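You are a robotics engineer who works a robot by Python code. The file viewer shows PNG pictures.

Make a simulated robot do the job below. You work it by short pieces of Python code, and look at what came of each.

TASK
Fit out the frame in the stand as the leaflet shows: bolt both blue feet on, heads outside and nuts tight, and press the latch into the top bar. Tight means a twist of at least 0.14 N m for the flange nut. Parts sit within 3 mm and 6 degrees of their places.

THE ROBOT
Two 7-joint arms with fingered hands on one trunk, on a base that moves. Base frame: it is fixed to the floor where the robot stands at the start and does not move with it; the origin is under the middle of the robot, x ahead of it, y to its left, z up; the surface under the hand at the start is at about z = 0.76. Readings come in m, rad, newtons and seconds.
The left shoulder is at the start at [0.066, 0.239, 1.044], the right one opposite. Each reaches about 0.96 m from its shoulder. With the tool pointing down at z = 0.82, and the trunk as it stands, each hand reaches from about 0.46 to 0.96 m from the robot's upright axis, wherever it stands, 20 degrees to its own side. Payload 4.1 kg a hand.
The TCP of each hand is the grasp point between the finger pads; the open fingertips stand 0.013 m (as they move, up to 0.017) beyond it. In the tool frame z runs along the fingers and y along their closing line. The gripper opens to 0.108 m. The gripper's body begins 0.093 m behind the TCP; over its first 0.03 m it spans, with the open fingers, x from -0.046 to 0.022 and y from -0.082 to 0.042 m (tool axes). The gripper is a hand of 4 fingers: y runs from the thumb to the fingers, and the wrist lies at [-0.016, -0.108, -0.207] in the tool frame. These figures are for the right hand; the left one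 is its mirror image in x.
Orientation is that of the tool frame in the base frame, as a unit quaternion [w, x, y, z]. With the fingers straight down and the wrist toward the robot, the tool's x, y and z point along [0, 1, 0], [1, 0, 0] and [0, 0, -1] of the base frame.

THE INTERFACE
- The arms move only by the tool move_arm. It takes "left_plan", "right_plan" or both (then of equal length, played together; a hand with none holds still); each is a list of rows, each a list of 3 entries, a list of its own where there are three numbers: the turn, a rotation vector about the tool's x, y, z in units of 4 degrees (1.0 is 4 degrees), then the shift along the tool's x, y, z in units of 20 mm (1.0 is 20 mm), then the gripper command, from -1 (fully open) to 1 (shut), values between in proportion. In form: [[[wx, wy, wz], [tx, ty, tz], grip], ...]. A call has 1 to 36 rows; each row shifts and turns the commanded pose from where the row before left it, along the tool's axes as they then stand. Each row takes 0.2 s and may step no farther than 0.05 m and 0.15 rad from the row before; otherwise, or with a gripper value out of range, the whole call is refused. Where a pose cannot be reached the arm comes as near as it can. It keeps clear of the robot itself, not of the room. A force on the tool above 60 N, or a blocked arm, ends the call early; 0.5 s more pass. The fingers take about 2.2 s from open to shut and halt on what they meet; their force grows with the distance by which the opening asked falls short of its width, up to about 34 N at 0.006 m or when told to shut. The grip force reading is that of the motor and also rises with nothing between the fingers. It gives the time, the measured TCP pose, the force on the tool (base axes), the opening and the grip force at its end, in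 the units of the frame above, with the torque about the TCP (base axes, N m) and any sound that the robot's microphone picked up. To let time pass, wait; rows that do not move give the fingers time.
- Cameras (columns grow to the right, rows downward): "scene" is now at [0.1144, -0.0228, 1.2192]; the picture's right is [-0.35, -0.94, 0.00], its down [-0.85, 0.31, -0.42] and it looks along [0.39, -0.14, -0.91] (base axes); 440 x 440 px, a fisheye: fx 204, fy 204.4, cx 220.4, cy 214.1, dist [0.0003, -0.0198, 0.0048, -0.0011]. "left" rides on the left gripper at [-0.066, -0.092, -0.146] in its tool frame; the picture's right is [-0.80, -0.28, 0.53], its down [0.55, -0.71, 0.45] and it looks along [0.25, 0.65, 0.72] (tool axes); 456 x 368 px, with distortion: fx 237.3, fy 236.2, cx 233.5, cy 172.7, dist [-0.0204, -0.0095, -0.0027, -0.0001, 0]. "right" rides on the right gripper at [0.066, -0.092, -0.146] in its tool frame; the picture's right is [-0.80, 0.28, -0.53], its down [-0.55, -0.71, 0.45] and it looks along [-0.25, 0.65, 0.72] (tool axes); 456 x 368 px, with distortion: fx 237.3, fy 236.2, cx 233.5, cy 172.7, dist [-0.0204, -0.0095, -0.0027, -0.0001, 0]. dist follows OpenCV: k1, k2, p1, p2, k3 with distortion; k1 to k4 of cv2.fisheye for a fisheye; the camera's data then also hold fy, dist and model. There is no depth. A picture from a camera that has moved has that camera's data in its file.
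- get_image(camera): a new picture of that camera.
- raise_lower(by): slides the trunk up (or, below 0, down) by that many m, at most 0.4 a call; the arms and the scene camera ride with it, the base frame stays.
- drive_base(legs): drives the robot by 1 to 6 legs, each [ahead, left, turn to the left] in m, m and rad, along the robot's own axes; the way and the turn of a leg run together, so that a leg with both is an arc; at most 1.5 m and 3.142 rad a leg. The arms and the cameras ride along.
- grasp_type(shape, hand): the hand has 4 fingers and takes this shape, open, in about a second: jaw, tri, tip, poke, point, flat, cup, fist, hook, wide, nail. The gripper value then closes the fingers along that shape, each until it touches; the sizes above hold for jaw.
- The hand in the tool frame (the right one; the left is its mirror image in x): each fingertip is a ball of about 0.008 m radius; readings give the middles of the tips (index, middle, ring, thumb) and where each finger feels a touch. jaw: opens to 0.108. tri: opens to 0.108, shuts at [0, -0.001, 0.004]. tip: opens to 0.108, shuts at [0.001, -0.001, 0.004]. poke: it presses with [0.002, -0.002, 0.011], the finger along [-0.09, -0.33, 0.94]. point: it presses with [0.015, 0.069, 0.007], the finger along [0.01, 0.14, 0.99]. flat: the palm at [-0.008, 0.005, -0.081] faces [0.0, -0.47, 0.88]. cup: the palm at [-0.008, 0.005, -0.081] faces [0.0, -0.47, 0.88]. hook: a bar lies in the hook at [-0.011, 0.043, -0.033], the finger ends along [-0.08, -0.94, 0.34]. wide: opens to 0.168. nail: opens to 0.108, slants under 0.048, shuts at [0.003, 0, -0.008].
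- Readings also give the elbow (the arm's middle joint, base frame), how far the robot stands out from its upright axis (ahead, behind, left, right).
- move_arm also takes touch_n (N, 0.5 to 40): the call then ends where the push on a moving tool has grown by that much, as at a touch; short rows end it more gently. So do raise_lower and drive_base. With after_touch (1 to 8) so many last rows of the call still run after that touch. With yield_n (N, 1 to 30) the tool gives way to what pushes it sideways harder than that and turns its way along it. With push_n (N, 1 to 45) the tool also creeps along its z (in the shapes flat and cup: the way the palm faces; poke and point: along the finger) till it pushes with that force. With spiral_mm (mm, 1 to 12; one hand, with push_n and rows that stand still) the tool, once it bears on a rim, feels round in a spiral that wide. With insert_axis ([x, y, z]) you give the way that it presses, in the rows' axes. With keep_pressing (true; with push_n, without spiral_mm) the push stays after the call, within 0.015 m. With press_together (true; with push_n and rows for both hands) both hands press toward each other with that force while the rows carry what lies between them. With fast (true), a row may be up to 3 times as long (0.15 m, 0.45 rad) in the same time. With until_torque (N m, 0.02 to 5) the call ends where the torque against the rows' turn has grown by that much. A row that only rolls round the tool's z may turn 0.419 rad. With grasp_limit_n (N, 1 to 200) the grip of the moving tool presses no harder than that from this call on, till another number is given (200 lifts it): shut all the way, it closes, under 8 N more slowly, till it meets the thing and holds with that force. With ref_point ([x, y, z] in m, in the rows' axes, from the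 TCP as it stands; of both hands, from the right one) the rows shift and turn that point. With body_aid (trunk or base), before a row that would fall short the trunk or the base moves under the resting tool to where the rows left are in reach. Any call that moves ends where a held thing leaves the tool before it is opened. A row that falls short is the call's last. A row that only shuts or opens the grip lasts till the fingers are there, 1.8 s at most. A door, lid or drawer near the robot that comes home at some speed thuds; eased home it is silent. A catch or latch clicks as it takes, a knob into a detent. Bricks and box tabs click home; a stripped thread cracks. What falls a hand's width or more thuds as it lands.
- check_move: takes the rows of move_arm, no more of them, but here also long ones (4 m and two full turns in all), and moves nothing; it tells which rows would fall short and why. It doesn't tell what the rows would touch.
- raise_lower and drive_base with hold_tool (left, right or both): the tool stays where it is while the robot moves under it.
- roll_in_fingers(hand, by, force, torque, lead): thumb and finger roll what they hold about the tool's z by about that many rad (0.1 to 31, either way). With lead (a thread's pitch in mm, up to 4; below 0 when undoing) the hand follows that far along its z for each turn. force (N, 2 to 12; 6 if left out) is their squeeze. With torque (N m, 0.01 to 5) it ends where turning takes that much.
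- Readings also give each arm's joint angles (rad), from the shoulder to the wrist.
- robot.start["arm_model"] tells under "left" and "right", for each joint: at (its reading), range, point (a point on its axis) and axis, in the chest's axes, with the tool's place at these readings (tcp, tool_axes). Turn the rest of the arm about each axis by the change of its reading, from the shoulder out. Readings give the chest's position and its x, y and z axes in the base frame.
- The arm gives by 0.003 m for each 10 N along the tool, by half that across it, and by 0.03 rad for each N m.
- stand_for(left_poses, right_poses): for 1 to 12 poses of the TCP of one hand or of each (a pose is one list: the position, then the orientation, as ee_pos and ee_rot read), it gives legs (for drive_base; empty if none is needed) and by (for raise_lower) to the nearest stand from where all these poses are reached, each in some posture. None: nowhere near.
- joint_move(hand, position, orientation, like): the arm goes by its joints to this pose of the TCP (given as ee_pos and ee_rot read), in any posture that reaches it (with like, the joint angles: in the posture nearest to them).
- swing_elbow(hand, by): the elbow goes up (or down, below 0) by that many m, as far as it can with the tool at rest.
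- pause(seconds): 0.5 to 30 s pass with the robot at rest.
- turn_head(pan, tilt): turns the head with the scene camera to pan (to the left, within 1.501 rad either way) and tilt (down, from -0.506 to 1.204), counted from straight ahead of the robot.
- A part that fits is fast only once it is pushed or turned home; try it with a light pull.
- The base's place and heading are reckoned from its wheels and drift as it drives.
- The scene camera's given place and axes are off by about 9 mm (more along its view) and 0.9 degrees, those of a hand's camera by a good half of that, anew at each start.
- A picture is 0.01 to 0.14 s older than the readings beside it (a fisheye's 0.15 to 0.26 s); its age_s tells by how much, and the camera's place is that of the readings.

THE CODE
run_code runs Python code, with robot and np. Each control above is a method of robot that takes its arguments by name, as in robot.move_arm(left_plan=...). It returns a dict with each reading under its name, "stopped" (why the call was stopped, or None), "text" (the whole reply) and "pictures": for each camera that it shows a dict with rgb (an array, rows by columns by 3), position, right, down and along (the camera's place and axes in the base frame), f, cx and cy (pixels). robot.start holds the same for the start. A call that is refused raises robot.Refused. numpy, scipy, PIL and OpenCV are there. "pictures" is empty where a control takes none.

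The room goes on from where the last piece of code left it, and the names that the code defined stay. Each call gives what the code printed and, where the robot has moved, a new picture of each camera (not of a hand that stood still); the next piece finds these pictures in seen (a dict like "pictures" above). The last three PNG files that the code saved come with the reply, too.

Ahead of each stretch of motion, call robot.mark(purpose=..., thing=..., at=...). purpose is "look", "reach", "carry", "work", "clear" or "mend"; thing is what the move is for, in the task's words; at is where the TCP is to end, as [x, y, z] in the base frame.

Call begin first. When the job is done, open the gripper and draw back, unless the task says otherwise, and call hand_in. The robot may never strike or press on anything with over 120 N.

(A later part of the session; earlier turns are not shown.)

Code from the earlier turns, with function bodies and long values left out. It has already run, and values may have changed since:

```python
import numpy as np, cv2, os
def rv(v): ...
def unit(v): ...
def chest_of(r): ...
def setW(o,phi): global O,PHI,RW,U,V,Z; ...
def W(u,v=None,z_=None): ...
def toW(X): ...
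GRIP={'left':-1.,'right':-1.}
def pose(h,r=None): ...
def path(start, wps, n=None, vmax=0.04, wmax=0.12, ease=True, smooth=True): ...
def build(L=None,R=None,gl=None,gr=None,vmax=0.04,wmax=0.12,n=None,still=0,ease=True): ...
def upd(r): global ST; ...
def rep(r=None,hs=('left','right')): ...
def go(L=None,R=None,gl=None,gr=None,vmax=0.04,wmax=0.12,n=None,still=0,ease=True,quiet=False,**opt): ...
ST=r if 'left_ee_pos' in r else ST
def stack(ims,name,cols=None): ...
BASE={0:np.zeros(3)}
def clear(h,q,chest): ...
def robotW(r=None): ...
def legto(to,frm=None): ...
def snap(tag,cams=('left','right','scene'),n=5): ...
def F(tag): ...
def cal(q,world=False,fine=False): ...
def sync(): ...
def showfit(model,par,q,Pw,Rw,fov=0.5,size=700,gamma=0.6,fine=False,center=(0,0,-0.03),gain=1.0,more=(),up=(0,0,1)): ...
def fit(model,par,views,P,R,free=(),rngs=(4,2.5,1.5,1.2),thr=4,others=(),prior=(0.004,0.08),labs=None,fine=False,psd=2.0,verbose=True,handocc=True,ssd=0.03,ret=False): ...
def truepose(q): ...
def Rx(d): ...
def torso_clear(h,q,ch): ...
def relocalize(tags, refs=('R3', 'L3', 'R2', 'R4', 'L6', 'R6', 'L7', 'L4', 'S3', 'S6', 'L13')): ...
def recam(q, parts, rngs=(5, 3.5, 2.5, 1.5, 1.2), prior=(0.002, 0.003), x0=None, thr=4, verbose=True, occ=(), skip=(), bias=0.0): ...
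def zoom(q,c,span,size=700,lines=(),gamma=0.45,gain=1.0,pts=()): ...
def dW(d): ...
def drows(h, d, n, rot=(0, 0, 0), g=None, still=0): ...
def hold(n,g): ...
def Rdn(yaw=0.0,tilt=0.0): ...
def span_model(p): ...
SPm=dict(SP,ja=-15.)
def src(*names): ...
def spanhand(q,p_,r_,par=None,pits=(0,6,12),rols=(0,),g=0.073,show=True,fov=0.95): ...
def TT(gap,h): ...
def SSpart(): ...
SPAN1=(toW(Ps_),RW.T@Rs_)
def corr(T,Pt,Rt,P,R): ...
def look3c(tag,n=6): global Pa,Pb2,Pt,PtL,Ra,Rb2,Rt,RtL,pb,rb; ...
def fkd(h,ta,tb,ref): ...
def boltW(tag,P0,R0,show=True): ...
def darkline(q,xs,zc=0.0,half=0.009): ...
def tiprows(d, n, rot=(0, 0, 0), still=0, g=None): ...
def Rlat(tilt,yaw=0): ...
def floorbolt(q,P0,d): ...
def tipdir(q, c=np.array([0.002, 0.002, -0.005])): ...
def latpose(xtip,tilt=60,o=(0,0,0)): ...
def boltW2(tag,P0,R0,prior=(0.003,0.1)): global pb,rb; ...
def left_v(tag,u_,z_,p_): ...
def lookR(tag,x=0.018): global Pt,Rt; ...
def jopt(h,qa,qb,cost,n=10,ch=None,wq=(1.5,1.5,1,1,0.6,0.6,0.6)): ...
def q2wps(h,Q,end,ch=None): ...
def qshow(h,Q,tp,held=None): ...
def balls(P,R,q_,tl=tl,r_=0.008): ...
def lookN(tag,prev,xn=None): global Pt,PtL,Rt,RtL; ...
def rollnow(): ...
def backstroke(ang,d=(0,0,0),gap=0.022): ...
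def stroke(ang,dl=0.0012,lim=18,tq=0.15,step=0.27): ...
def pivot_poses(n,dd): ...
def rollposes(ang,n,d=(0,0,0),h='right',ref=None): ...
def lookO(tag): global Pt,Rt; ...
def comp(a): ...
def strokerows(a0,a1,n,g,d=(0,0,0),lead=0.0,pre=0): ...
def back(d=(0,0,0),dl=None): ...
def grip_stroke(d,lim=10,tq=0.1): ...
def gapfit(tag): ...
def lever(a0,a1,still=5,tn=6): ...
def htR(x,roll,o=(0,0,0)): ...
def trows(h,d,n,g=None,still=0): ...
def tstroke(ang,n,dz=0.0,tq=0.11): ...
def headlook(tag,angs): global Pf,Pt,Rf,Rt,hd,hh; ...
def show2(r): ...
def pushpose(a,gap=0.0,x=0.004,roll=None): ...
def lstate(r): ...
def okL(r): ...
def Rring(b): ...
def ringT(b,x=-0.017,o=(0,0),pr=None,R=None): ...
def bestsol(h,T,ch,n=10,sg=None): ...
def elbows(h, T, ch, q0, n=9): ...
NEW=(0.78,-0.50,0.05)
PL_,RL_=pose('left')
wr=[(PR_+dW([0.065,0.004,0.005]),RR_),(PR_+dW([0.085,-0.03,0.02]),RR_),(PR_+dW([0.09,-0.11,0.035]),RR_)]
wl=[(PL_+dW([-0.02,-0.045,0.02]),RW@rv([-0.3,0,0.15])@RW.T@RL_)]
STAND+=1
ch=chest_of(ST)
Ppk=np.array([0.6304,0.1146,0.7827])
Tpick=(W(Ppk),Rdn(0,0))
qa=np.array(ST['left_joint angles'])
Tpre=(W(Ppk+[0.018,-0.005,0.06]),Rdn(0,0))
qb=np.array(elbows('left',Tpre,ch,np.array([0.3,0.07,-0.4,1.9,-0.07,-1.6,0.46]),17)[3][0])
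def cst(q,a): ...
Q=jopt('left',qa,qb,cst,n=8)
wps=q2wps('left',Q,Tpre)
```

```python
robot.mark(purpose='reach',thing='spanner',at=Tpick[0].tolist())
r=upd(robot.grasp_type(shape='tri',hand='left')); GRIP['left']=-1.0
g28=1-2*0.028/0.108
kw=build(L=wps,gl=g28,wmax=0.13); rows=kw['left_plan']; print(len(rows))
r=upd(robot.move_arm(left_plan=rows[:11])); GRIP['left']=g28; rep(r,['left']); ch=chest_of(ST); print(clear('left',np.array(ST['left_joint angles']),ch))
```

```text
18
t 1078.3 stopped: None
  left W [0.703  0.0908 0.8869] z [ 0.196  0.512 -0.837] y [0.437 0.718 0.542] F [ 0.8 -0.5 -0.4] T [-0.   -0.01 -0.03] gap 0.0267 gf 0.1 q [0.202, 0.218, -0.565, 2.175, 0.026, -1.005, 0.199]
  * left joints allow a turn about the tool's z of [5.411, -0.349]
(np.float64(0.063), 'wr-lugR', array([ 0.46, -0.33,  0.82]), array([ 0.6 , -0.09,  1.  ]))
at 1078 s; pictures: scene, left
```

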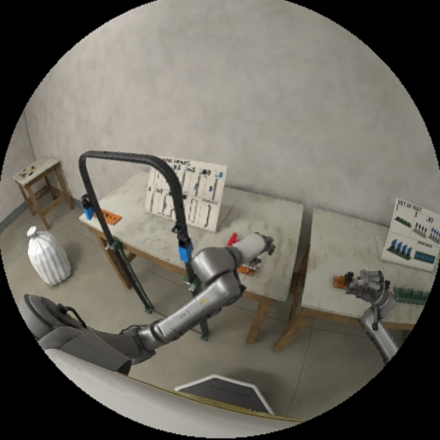

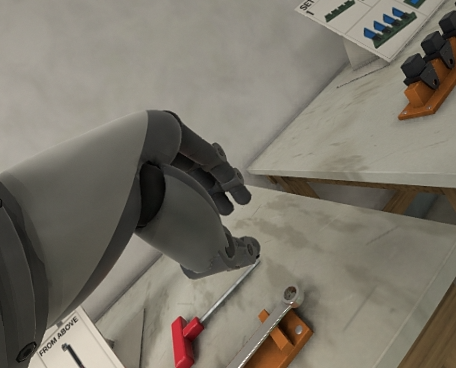

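```python
snap('224',cams=('left','scene'))
Tpre=(W(Ppk+[0.004,0,0.035]),Rdn(0,0))
go(L=[wps[5],(wps[6][0]-[0,0,0.005],wps[6][1]),Tpre],wmax=0.12)
ch=chest_of(ST); print(clear('left',np.array(ST['left_joint angles']),ch),ST['left_fingertips'])
snap('225',cams=('left','scene'))
relocalize(['S223','L224','L225'])
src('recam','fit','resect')
```

```text
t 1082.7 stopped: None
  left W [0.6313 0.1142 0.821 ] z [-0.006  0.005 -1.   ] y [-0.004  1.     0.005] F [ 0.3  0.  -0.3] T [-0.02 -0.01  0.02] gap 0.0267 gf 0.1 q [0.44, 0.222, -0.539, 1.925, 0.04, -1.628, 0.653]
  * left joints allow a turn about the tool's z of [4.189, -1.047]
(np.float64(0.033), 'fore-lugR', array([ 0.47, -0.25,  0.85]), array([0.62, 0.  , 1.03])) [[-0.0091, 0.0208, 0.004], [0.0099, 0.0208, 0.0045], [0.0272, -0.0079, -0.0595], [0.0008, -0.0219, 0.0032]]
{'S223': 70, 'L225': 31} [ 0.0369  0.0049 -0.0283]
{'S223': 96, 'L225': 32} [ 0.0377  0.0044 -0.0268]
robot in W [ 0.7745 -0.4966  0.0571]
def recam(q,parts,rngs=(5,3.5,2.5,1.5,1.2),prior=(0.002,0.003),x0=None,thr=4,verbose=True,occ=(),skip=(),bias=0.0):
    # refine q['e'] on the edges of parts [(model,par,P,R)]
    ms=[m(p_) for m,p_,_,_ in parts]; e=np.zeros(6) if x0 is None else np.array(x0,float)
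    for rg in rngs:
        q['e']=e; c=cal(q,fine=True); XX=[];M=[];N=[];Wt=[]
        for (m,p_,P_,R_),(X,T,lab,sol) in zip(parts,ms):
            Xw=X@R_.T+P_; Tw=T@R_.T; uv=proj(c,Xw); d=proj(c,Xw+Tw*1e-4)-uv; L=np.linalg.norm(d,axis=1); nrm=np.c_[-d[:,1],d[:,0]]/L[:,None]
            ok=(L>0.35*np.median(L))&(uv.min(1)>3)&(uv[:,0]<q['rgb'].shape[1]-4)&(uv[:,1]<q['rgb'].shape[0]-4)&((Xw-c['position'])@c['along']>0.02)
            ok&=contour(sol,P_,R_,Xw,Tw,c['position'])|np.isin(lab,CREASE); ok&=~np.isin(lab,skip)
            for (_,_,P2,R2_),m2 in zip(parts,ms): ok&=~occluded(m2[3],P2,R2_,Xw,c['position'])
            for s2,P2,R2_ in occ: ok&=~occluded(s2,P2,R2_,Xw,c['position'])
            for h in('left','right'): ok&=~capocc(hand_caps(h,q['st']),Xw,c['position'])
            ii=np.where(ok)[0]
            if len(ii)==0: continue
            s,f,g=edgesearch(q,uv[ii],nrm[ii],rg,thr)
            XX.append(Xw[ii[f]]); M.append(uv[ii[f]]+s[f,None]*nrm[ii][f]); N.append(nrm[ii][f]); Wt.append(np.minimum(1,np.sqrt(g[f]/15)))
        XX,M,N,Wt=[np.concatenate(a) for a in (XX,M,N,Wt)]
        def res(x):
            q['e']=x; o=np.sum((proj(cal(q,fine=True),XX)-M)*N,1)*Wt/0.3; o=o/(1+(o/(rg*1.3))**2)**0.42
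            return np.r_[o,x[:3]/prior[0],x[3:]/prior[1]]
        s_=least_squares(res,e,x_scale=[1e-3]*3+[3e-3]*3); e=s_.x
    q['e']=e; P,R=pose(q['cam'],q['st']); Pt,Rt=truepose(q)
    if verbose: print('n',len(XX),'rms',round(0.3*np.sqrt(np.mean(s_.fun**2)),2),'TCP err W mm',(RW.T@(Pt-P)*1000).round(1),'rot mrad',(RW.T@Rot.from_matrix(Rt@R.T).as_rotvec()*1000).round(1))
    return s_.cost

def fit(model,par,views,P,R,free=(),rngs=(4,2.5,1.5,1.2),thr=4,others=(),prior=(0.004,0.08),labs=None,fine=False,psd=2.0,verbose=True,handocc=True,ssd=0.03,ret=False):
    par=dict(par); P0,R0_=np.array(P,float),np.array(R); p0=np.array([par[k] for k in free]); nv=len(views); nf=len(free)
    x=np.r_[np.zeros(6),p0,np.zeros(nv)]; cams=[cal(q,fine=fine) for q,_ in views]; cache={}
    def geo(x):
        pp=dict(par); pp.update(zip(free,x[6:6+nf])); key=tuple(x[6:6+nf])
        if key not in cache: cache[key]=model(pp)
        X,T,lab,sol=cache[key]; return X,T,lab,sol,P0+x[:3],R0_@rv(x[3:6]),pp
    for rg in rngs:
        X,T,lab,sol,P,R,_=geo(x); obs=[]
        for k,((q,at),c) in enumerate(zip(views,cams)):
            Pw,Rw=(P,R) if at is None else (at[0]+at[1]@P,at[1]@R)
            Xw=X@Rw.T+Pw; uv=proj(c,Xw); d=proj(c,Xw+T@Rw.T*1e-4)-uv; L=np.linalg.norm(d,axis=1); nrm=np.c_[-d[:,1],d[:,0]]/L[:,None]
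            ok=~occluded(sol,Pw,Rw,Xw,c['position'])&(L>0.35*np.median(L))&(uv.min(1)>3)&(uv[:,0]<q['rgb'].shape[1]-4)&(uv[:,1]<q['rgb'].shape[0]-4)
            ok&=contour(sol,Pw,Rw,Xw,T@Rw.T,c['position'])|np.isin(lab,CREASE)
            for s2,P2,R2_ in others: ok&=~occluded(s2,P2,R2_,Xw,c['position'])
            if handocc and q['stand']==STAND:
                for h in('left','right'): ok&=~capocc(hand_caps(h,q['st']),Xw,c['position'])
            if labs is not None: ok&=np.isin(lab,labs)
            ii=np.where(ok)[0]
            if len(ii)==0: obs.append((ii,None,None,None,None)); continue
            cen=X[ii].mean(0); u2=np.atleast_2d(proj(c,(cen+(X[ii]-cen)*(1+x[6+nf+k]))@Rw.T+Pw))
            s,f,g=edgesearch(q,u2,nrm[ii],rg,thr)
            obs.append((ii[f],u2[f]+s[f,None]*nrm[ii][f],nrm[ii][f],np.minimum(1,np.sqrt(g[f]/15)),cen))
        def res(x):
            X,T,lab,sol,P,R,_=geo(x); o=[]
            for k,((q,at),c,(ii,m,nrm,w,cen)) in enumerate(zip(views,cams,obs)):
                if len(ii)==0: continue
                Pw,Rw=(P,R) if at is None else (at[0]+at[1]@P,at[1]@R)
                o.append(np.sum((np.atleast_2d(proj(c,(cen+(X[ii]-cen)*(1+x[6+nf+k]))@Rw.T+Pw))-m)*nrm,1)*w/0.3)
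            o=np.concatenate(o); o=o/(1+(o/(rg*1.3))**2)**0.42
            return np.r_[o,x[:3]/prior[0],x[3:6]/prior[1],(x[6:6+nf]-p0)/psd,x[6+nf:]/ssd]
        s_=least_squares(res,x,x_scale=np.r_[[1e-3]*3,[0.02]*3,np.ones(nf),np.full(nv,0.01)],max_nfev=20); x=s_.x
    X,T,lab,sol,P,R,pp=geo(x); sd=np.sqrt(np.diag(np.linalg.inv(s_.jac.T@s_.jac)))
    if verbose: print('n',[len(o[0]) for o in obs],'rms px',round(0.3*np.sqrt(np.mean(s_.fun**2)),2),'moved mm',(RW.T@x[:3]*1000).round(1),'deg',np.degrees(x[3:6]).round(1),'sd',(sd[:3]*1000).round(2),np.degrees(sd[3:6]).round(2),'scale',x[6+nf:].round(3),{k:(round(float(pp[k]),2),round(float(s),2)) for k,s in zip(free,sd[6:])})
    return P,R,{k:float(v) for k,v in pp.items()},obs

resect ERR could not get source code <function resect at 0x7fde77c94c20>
at 1083 s; pictures: scene, left
```

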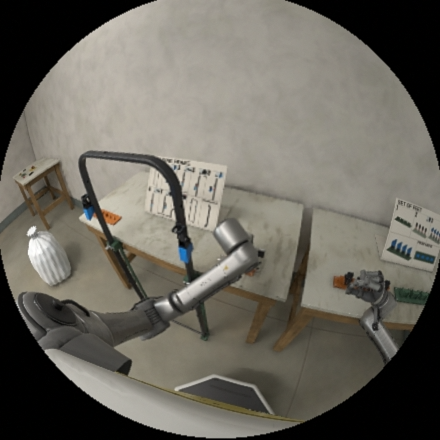

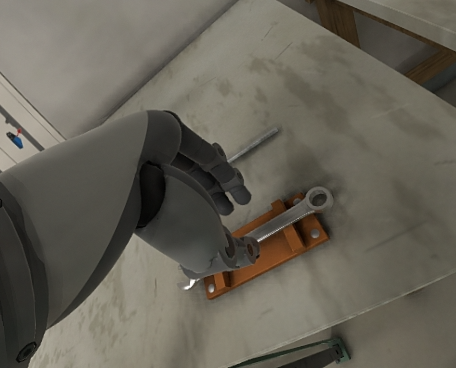

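```python
qa_,qb_=F('L224'),F('L225')
sp0=(span_model,SPm,W(SPAN1[0]+[0,0,-0.002]),RW@SPAN1[1])
for q in(qa_,qb_):
    print(q.get('e'))
    recam(q,SSpart(),occ=[(span_model(SPm)[3],sp0[2],sp0[3])],rngs=(7,5,3.5,2.5,1.5,1.2),prior=(0.003,0.004))
Ps,Rs,_,_=fit(span_model,SPm,[(qa_,None),(qb_,None)],sp0[2],sp0[3],fine=True,ssd=0.003,prior=(0.002,0.03),rngs=(5,3,2,1.5,1.2))
print(toW(Ps),toW(Ps+Rs@[0,0,-0.151]),(RW.T@Rs).round(3))
stack([showfit(span_model,SPm,q,Ps,Rs,fov=f_,size=750,fine=True,center=(0,0,-0.085),more=SSpart(),gain=1.2) for q,f_ in((qa_,0.6),(qb_,0.85))],'a.png')
```

```text
None
n 85 rms 0.24 TCP err W mm [ 1.1 -4.1  1.9] rot mrad [ 5.   1.6 -4.7]
None
n 145 rms 0.19 TCP err W mm [-0.1 -0.2 -2.2] rot mrad [ 2.5  0.2 -4.5]
n [91, 100] rms px 0.23 moved mm [-0.8  2.8 -2. ] deg [-0.9 -2.2 -1.1] sd [0.09 0.15 0.27] [0.08 0.13 0.38] scale [0.002 0.001] {}
[0.5396 0.117  0.777 ] [0.6906 0.115  0.7795] [[-0.017  0.012 -1.   ]
 [-0.056  0.998  0.013]
 [ 0.998  0.057 -0.017]]
at 1083 s; pictures: a.png
```

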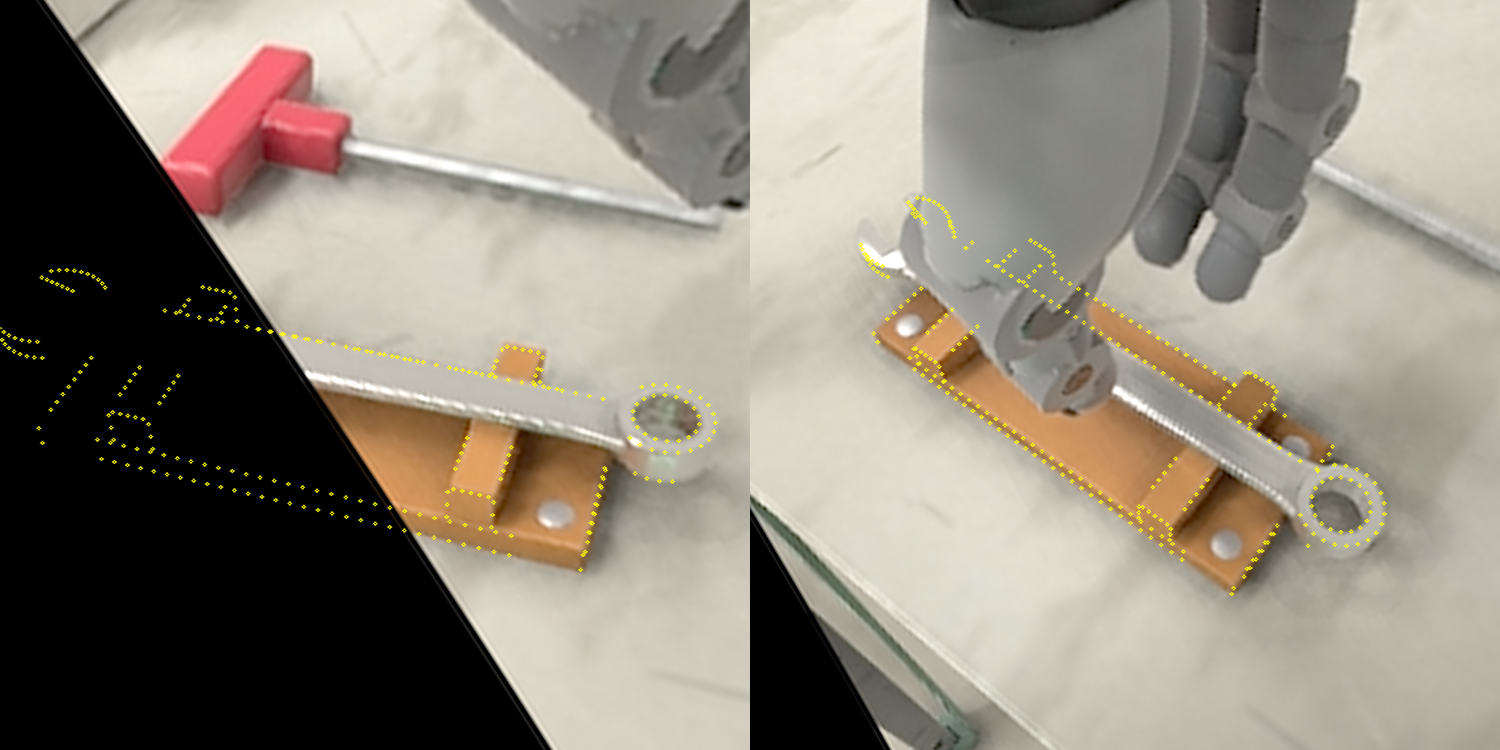

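```python
Pt,Rt=truepose(qb_); P,R=pose('left')
Ppk=np.array([0.6295,0.1155+0.0005,0.7785+0.0039])
T=corr((W(Ppk),Rdn(-0.5,0)),Pt,Rt,P,R)
go(L=T,n=5,still=1,touch_n=4)
ch=chest_of(ST); print(clear('left',np.array(ST['left_joint angles']),ch))
q=snap('226',cams=('left',))['left']; q=F('L226')
recam(q,SSpart(),occ=[(span_model(SPm)[3],Ps,Rs)],rngs=(4,2.5,1.5,1.2),prior=(0.002,0.003),x0=qb_['e'])
Pt,Rt=truepose(q); print('true TCP',toW(Pt),(RW.T@Rt).round(3))
Ps2,Rs2,_,_=fit(span_model,SPm,[(qa_,None),(qb_,None),(q,None)],Ps,Rs,fine=True,ssd=0.003,prior=(0.002,0.03),rngs=(3,2,1.5,1.2))
print(toW(Ps2),toW(Ps2+Rs2@[0,0,-0.151])); print('in hand: ring',(Rt.T@(Ps2+Rs2@[0,0,-0.151]-Pt)).round(4),'grip',(Rt.T@(Ps2+Rs2@[0,0,-0.09]-Pt)).round(4))
stack([showfit(span_model,SPm,q,Ps2,Rs2,fov=0.8,size=900,fine=True,center=(0,0,-0.1),more=SSpart(),gain=1.2)],'a.png')
```

```text
t 1087.0 stopped: None
  left W [0.6294 0.1169 0.7834] z [-0.006 -0.003 -1.   ] y [ 0.001  1.    -0.003] F [0.7 0.7 0. ] T [-0.01  0.   -0.02] gap 0.0267 gf 0.1 q [0.403, 0.236, -0.564, 1.862, 0.037, -1.529, 0.66]
  * left joints allow a turn about the tool's z of [4.189, -1.222]
(np.float64(0.028), 'fore-lugR', array([ 0.46, -0.26,  0.85]), array([0.61, 0.01, 0.99]))
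n 101 rms 0.24 TCP err W mm [-0.  -0.4 -1.2] rot mrad [ 2.1 -3.8 -5. ]
true TCP [0.6294 0.1166 0.7822] [[-1.     0.006 -0.003]
 [ 0.006  1.    -0.001]
 [ 0.003 -0.001 -1.   ]]
n [91, 101, 103] rms px 0.25 moved mm [-0.1 -0.1  0.1] deg [0.  0.  0.1] sd [0.08 0.12 0.23] [0.06 0.11 0.31] scale [0.004 0.001 0.   ] {}
[0.5395 0.1169 0.7771] [0.6905 0.1149 0.7796]
in hand: ring [-0.0611 -0.0012  0.0025] grip [-0.0001 -0.0008  0.0037]
at 1087 s; pictures: scene, left, a.png
```

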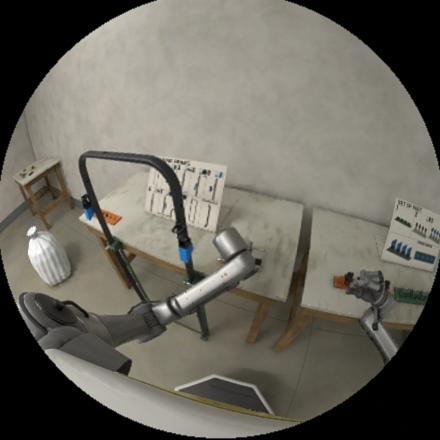

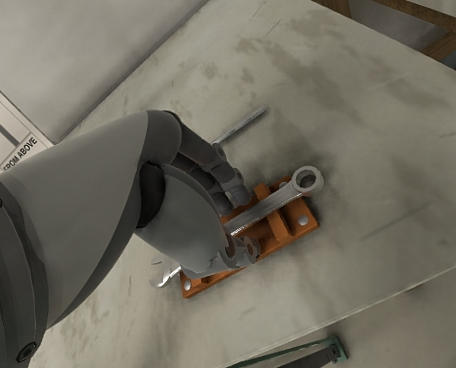

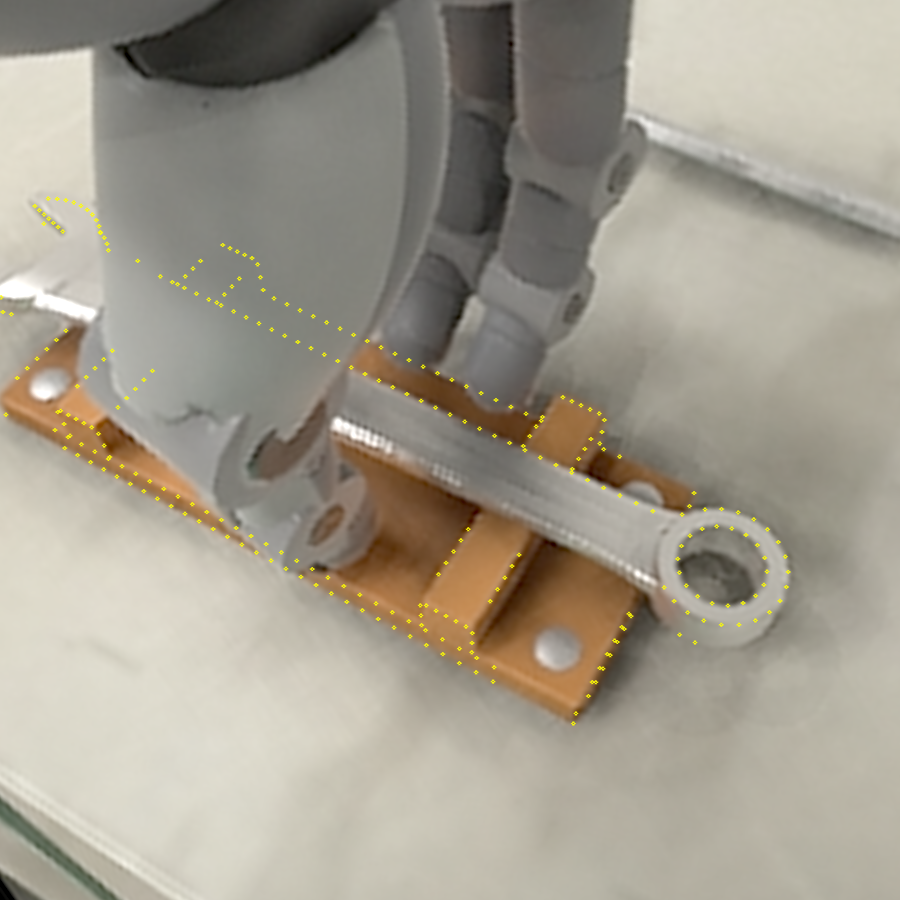

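```python
gfor=lambda w:1-2*w/0.108
r=upd(robot.move_arm(left_plan=hold(1,gfor(0.017))+hold(4,1.0),grasp_limit_n=7)); GRIP['left']=1.0; rep(r,['left']); print(r['left_fingertips'])
snap('227',cams=('left',)); q=F('L227'); q['e']=F('L226')['e']
recam(q,SSpart(),occ=[(span_model(SPm)[3],Ps,Rs)],rngs=(2.5,1.5,1.2),prior=(0.002,0.003),x0=q['e'])
Pt,Rt=truepose(q); pL,rL=Rt.T@(Ps2-Pt),Rt.T@Rs2
pL,rL=spanhand(q,pL,rL,pits=(0,),rols=(0,10,-10),g=0.09)
```

```text
t 1091.1 stopped: None
  left W [0.6286 0.1168 0.7811] z [-0.006 -0.003 -1.   ] y [ 0.001  1.    -0.003] F [ 0.9 -0.8  0.5] T [-0.01  0.02  0.  ] gap 0.0096 gf 6.9 q [0.403, 0.236, -0.564, 1.861, 0.035, -1.527, 0.66]
  * left_mean force [-0.06, -0.13, 0.13]
  * left_touch [[-0.0083, 0.0061, 0.0026], [0.0094, 0.0068, 0.0034], None, [-0.0006, -0.0071, 0.0031]]
  * right_mean force [0.11, 0.01, -0.03]
  * left joints allow a turn about the tool's z of [4.189, -1.222]
[[-0.0087, 0.0121, 0.0037], [0.0087, 0.0123, 0.0037], [0.0275, -0.0085, -0.0646], [-0.0002, -0.0131, 0.0035]]
n 129 rms 0.22 TCP err W mm [0.9 0.  0. ] rot mrad [ 2.7 -4.  -5.4]
score 90.2 jaw [ 0.0899 -0.0003  0.0028] grip pt [-0.0001 -0.0011  0.0012] axis [1.    0.009 0.018] normal [ 0.018 -0.025 -1.   ] W jaw [0.5396 0.117  0.7785] ring [0.6906 0.1148 0.7809]
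at 1091 s; pictures: scene, left, a.png
```

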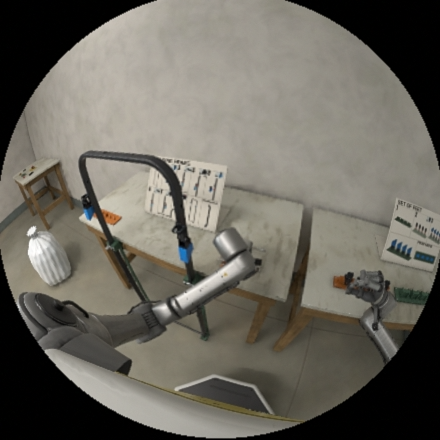

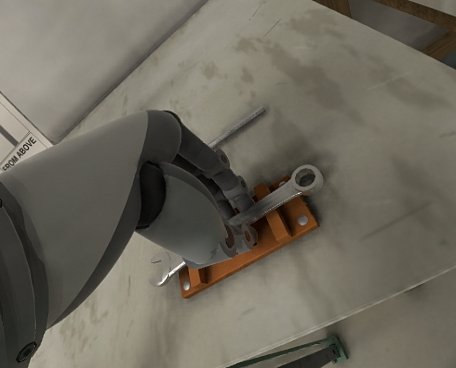

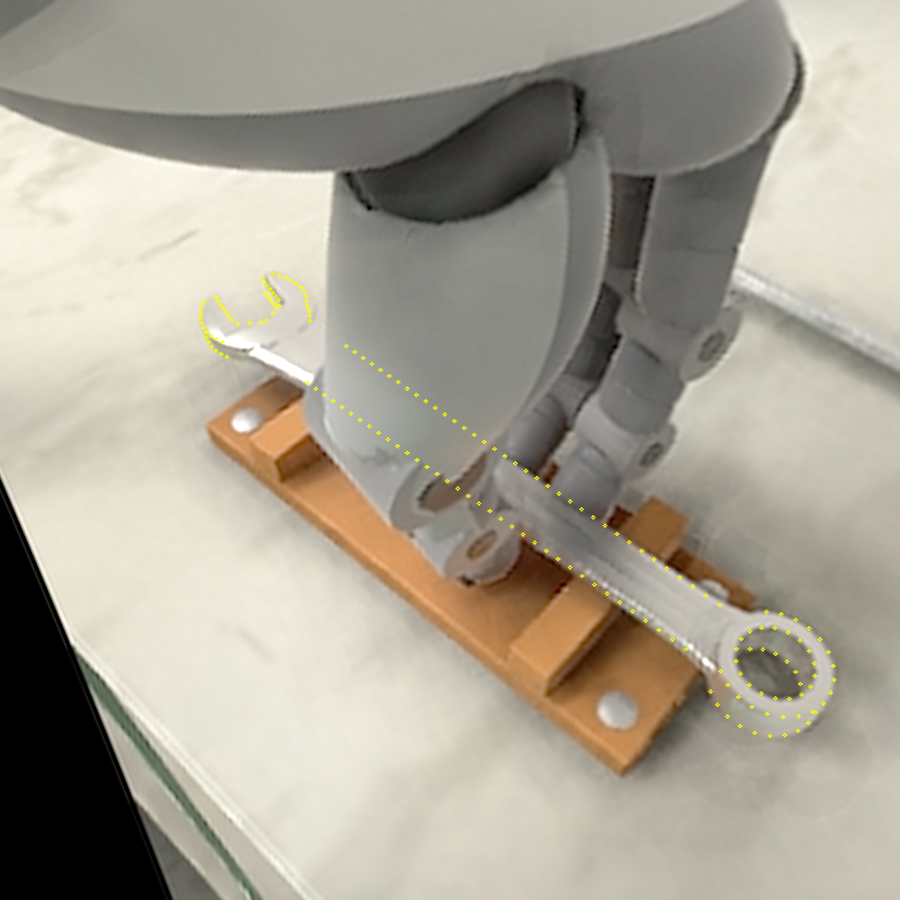

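```python
robot.mark(purpose='carry',thing='spanner',at=ringT(20)[0].tolist())
r=upd(robot.move_arm(left_plan=hold(2,1.0)+drows('left',[0.001,0,0.008],2)+drows('left',[0.012,-0.003,0.042],3)+hold(1,1.0),grasp_limit_n=11)); rep(r,['left'])
snap('228',cams=('left',)); q=F('L228')
pL,rL=spanhand(q,pL+[0,0,0.001],rL,pits=(-3,3),rols=(0,8,-8),g=0.09)
print('ring in hand',pL+rL@[0,0,-0.151])
```

```text
t 1093.3 stopped: None
  left W [0.6423 0.1125 0.8316] z [-0.004 -0.004 -1.   ] y [ 0.001  1.    -0.004] F [-0.2  0.5 -0.4] T [0.   0.02 0.04] gap 0.0034 gf 5.7 q [0.464, 0.208, -0.548, 1.941, 0.049, -1.674, 0.658]
  * left joints allow a turn about the tool's z of [4.189, -1.047]
score 23.5 jaw [ 0.0873 -0.0022 -0.0002] grip pt [ 0.0001 -0.0137 -0.0194] axis [0.969 0.128 0.213] normal [ 0.248 -0.439 -0.863] W jaw [0.5554 0.1111 0.8325] ring [0.7017 0.0913 0.8641]
ring in hand [-0.059  -0.0215 -0.0324]
at 1093 s; pictures: scene, left, a.png
```

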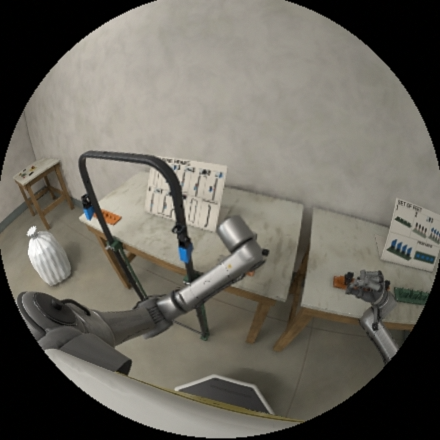

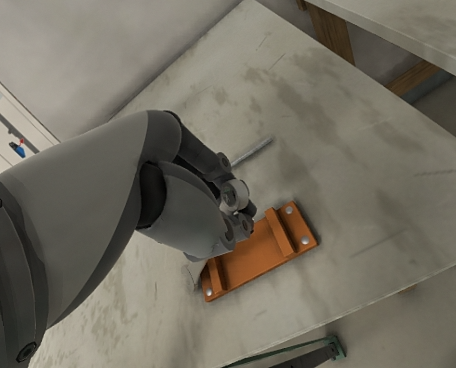

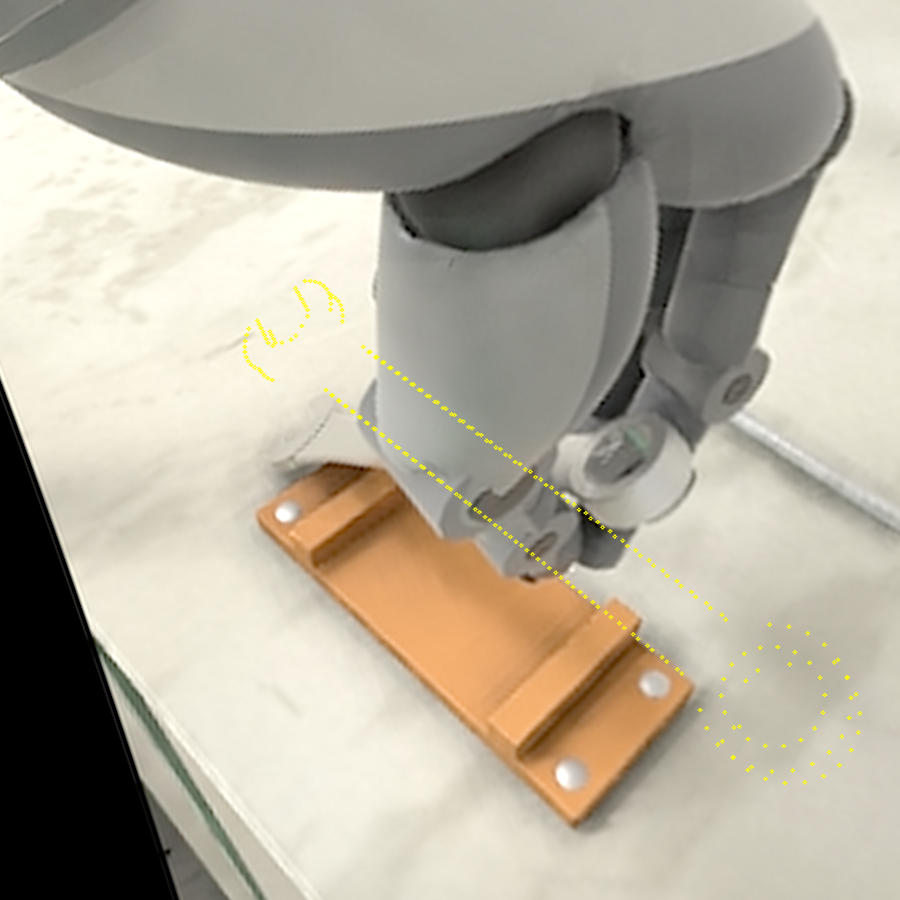

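```python
print({k:ST[k] for k in ST if 'touch' in k or 'tips' in k})
snap('229',cams=('left','scene','right'),n=6); q=F('L229')
recam(q,SSpart(),rngs=(4,2.5,1.5,1.2),prior=(0.002,0.003),x0=F('L227')['e'])
Pt,Rt=truepose(q); print(toW(Pt))
stack([zoom(q,Pt+dW([-0.005,0,-0.01]),0.15,size=750,gamma=0.6),zoom(q,Pt+dW([0.03,0,0.02]),0.06,size=750,gamma=0.6),zoom(F('S229'),Pt+dW([-0.02,0,-0.02]),0.25,size=750,gamma=0.6),zoom(q,W(0.56,0.115,0.775),0.08,size=750,gamma=0.9)],'a.png',2)
```

```text
{'left_fingertips': [[-0.0085, 0.007, 0.0029], [0.0099, 0.0045, 0.0018], [0.0266, -0.0053, -0.0713], [-0.0026, -0.003, 0.0007]], 'right_fingertips': [[0.0024, 0.0061, -0.0072], [-0.009, -0.0036, -0.0639], [-0.0266, -0.005, -0.0713], [0.0028, -0.0053, -0.0093]]}
n 148 rms 0.19 TCP err W mm [ 0.5 -0.1 -0.6] rot mrad [ 2.3 -0.2 -5.8]
[0.6428 0.1124 0.831 ]
at 1096 s; pictures: a.png
```

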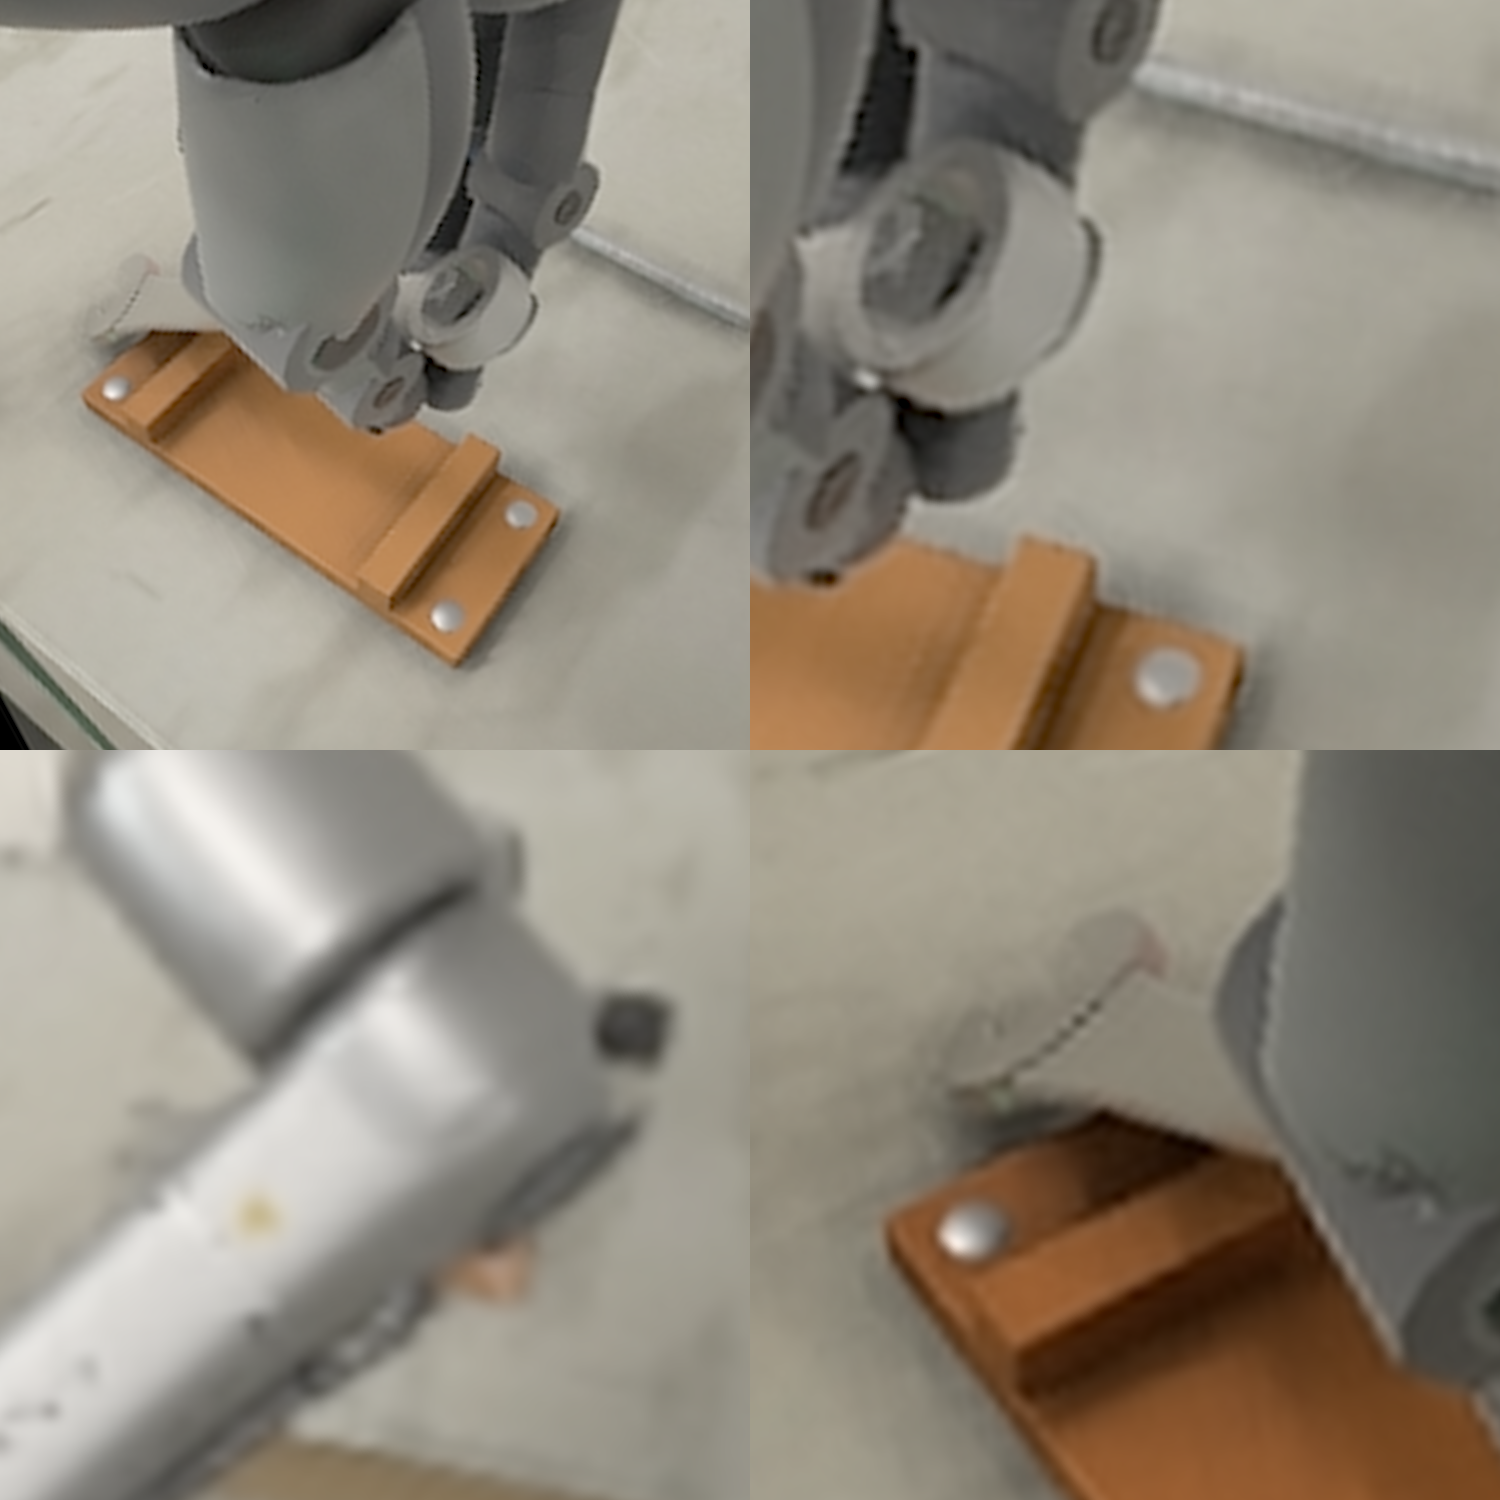

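```python
res=[]
c=cal(q,fine=True)
for pit in(35,42,50):
  for g,zc in((0.09,-0.012),(0.095,-0.018),(0.1,-0.012)):
    r1=np.array([[0,0,1],[0,1,0],[-1,0,0.]]); r1=rv([0,np.radians(-pit),0])@r1
    p1=np.array([0,0,zc])+r1@[0,0,g]
    P_,R_,_,ob=fit(span_model,SPm,[(q,None)],Pt+Rt@p1,Rt@r1,fine=True,verbose=False,prior=(0.006,0.2),rngs=(8,5,3,2,1.5,1.2),ssd=0.003,handocc=False)
    res.append((float(np.sum(ob[0][3])),P_,R_)); print(pit,g,round(res[-1][0]),toW(P_),toW(P_+R_@[0,0,-0.151]),(RW.T@R_[:,0]).round(2))
res.sort(key=lambda x:-x[0])
stack([showfit(span_model,SPm,q,P_,R_,fov=0.7,size=750,fine=True,center=(0,0,-0.11),gain=1.2) for _,P_,R_ in res[:2]],'a.png')
```

```text
35 0.09 69 [0.5608 0.117  0.7853] [0.6906 0.1257 0.862 ] [-0.51 -0.    0.86]
35 0.095 67 [0.5563 0.1217 0.7805] [0.6855 0.135  0.8574] [-0.5  -0.14  0.86]
35 0.1 67 [0.5539 0.1156 0.7783] [0.6812 0.1248 0.859 ] [-0.53 -0.03  0.85]
42 0.09 56 [0.5761 0.124  0.7713] [0.687  0.1238 0.8738] [-0.63  0.36  0.69]
42 0.095 66 [0.5638 0.1141 0.7723] [0.6817 0.1334 0.8647] [-0.62  0.31  0.72]
42 0.1 73 [0.5581 0.1072 0.7674] [0.674  0.1222 0.863 ] [-0.64  0.14  0.76]
50 0.09 67 [0.5847 0.0922 0.7819] [0.6834 0.1086 0.895 ] [-0.76  0.12  0.64]
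50 0.095 59 [0.5795 0.1217 0.7685] [0.6752 0.118  0.8852] [-0.77  0.02  0.63]
50 0.1 74 [0.5703 0.1166 0.7564] [0.6695 0.1176 0.8701] [-0.75  0.08  0.65]
at 1096 s; pictures: a.png
```

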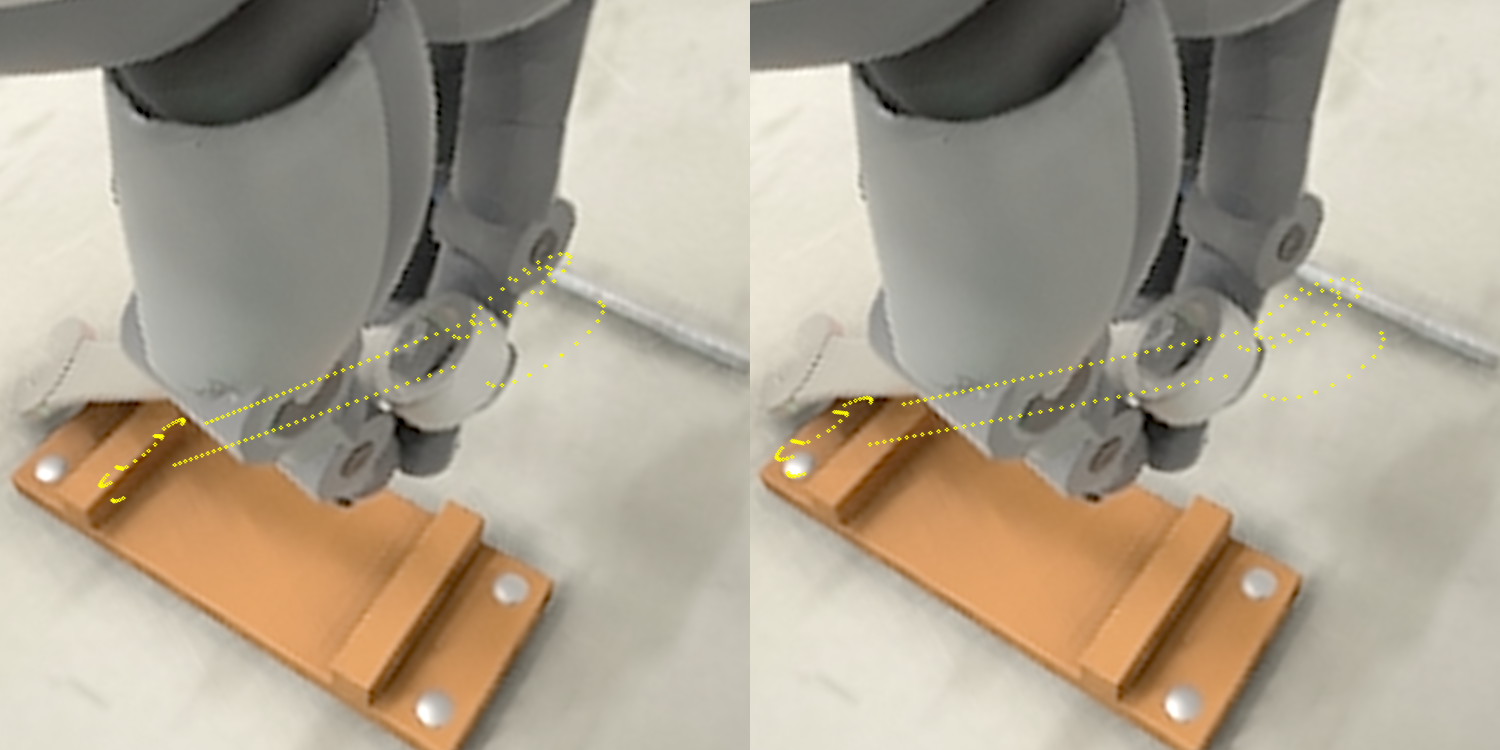

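```python
def spanpose(J,Rg,roll=0,up=(0,0,1)):
    J,Rg=np.array(J,float),np.array(Rg,float); z_=unit(J-Rg); x=unit(np.array(up)-z_*(z_@np.array(up))); return W(J),RW@np.c_[x,np.cross(z_,x),z_]@rv([0,0,roll])
res=[]
for J,Rg in(((0.535,0.113,0.768),(0.657,0.113,0.853)),((0.54,0.113,0.768),(0.664,0.112,0.85)),((0.53,0.115,0.768),(0.66,0.113,0.845))):
    P0_,R0_=spanpose(J,Rg)
    P_,R_,_,ob=fit(span_model,SPm,[(q,None)],P0_,R0_,fine=True,verbose=False,prior=(0.005,0.15),rngs=(6,4,3,2,1.5,1.2),ssd=0.003,handocc=False,labs=['crease'],thr=2.5)
    res.append((float(np.sum(ob[0][3])),P_,R_)); print(round(res[-1][0]),toW(P_),toW(P_+R_@[0,0,-0.151]),(RW.T@R_[:,0]).round(2))
res.sort(key=lambda x:-x[0])
stack([showfit(span_model,SPm,q,P_,R_,fov=0.6,size=750,fine=True,center=(0,0,-0.1),gain=1.2) for _,P_,R_ in res[:2]],'a.png')
```

```text
57 [0.54   0.1122 0.7667] [0.6595 0.1116 0.8589] [-0.61 -0.03  0.79]
52 [0.5416 0.1128 0.7672] [0.6651 0.1107 0.8539] [-0.57 -0.06  0.82]
38 [0.5358 0.1141 0.7719] [0.6639 0.1099 0.8517] [-0.53  0.06  0.85]
at 1096 s; pictures: a.png
```

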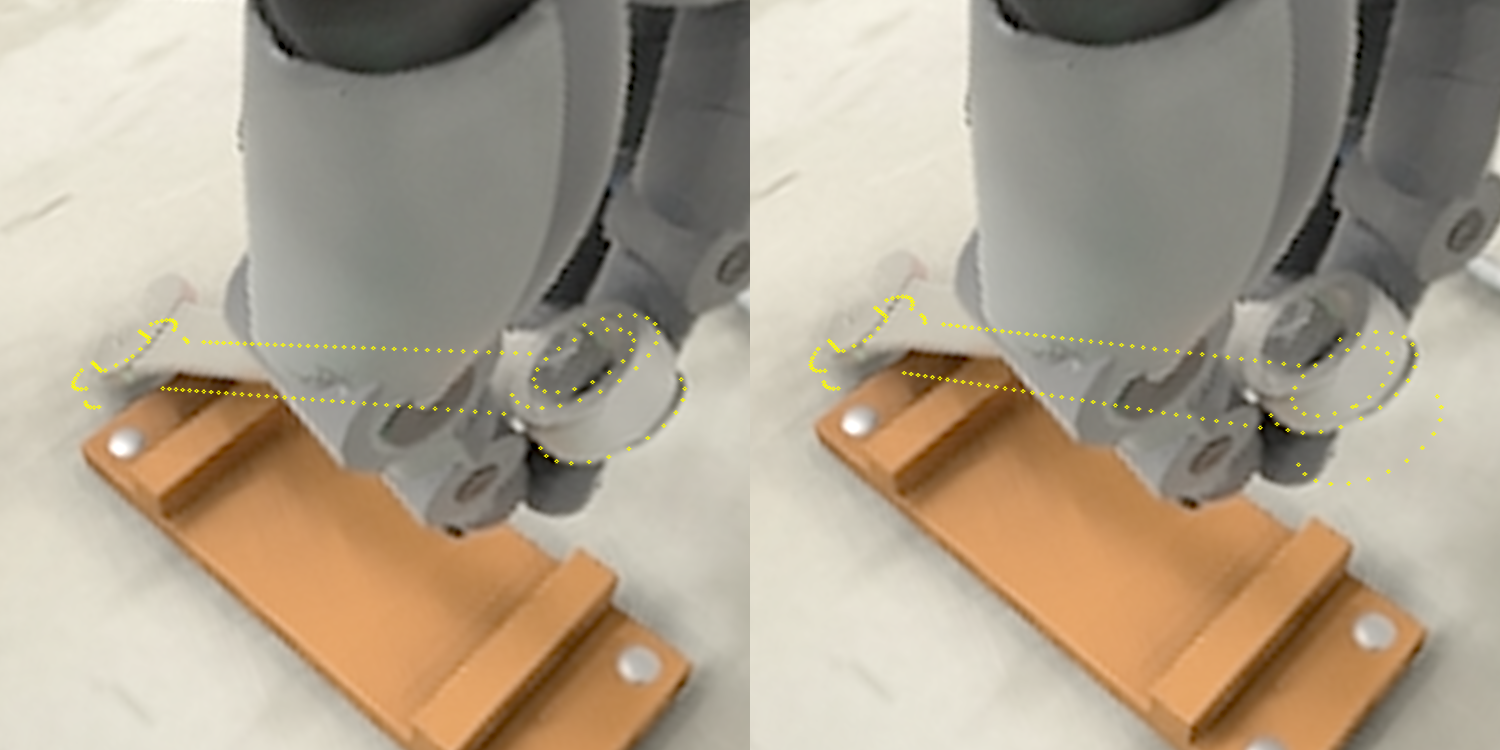

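```python
robot.mark(purpose='mend',thing='spanner',at=W(0.65,0.113,0.79).tolist())
P,R=pose('left')
go(L=[(P+dW([0.005,0.0005,-0.015]),R),(P+dW([0.007,0.001,-0.031]),R)],n=7,still=1,touch_n=3)
snap('230',cams=('left',)); q=F('L230')
recam(q,SSpart(),rngs=(4,2.5,1.5,1.2),prior=(0.002,0.003),x0=F('L229')['e'])
Pt,Rt=truepose(q); print(toW(Pt),ST['left_fingertips'])
res=[]
for J,Rg in(((0.535,0.114,0.764),(0.675,0.113,0.82)),((0.527,0.114,0.764),(0.668,0.113,0.818)),((0.531,0.114,0.766),(0.672,0.113,0.818))):
    P0_,R0_=spanpose(J,Rg)
    P_,R_,_,ob=fit(span_model,SPm,[(q,None)],P0_,R0_,fine=True,verbose=False,prior=(0.005,0.15),rngs=(6,4,3,2,1.5,1.2),ssd=0.003,handocc=False,labs=['crease'],thr=2.5)
    res.append((float(np.sum(ob[0][3])),P_,R_)); print(round(res[-1][0]),toW(P_),toW(P_+R_@[0,0,-0.151]),(RW.T@R_[:,0]).round(2))
res.sort(key=lambda x:-x[0]); _,P_,R_=res[0]
stack([showfit(span_model,SPm,q,P_,R_,fov=0.75,size=750,fine=True,center=(0,0,-0.1),gain=1.2),zoom(q,P_+R_@[0,0,-0.1],0.15,size=750,gamma=0.6)],'a.png')
```

```text
t 1098.0 stopped: None
  left W [0.6513 0.1139 0.8006] z [-0.    -0.004 -1.   ] y [ 0.003  1.    -0.004] F [ 0.5  0.9 -1. ] T [-0.01 -0.01  0.02] gap 0.0 gf 5.2 q [0.429, 0.197, -0.574, 1.883, 0.017, -1.588, 0.674]
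  * left_touch [[-0.0131, 0.0115, -0.0237], None, None, None]
  * left joints allow a turn about the tool's z of [4.189, -1.047]
n 120 rms 0.19 TCP err W mm [-0.4 -0.1 -1. ] rot mrad [ 2.6 -2.6 -3.8]
[0.6509 0.1138 0.7996] [[-0.0089, 0.0062, 0.0036], [0.0094, 0.0042, 0.0024], [0.0275, -0.0057, -0.0702], [-0.002, -0.0048, 0.0025]]
51 [0.5394 0.1123 0.7698] [0.6782 0.1061 0.8287] [-0.39 -0.07  0.92]
59 [0.5245 0.1154 0.7532] [0.6651 0.1196 0.808 ] [-0.36 -0.12  0.93]
55 [0.5343 0.1149 0.7646] [0.6738 0.1099 0.8224] [-0.38 -0.08  0.92]
at 1098 s; pictures: scene, left, a.png
```

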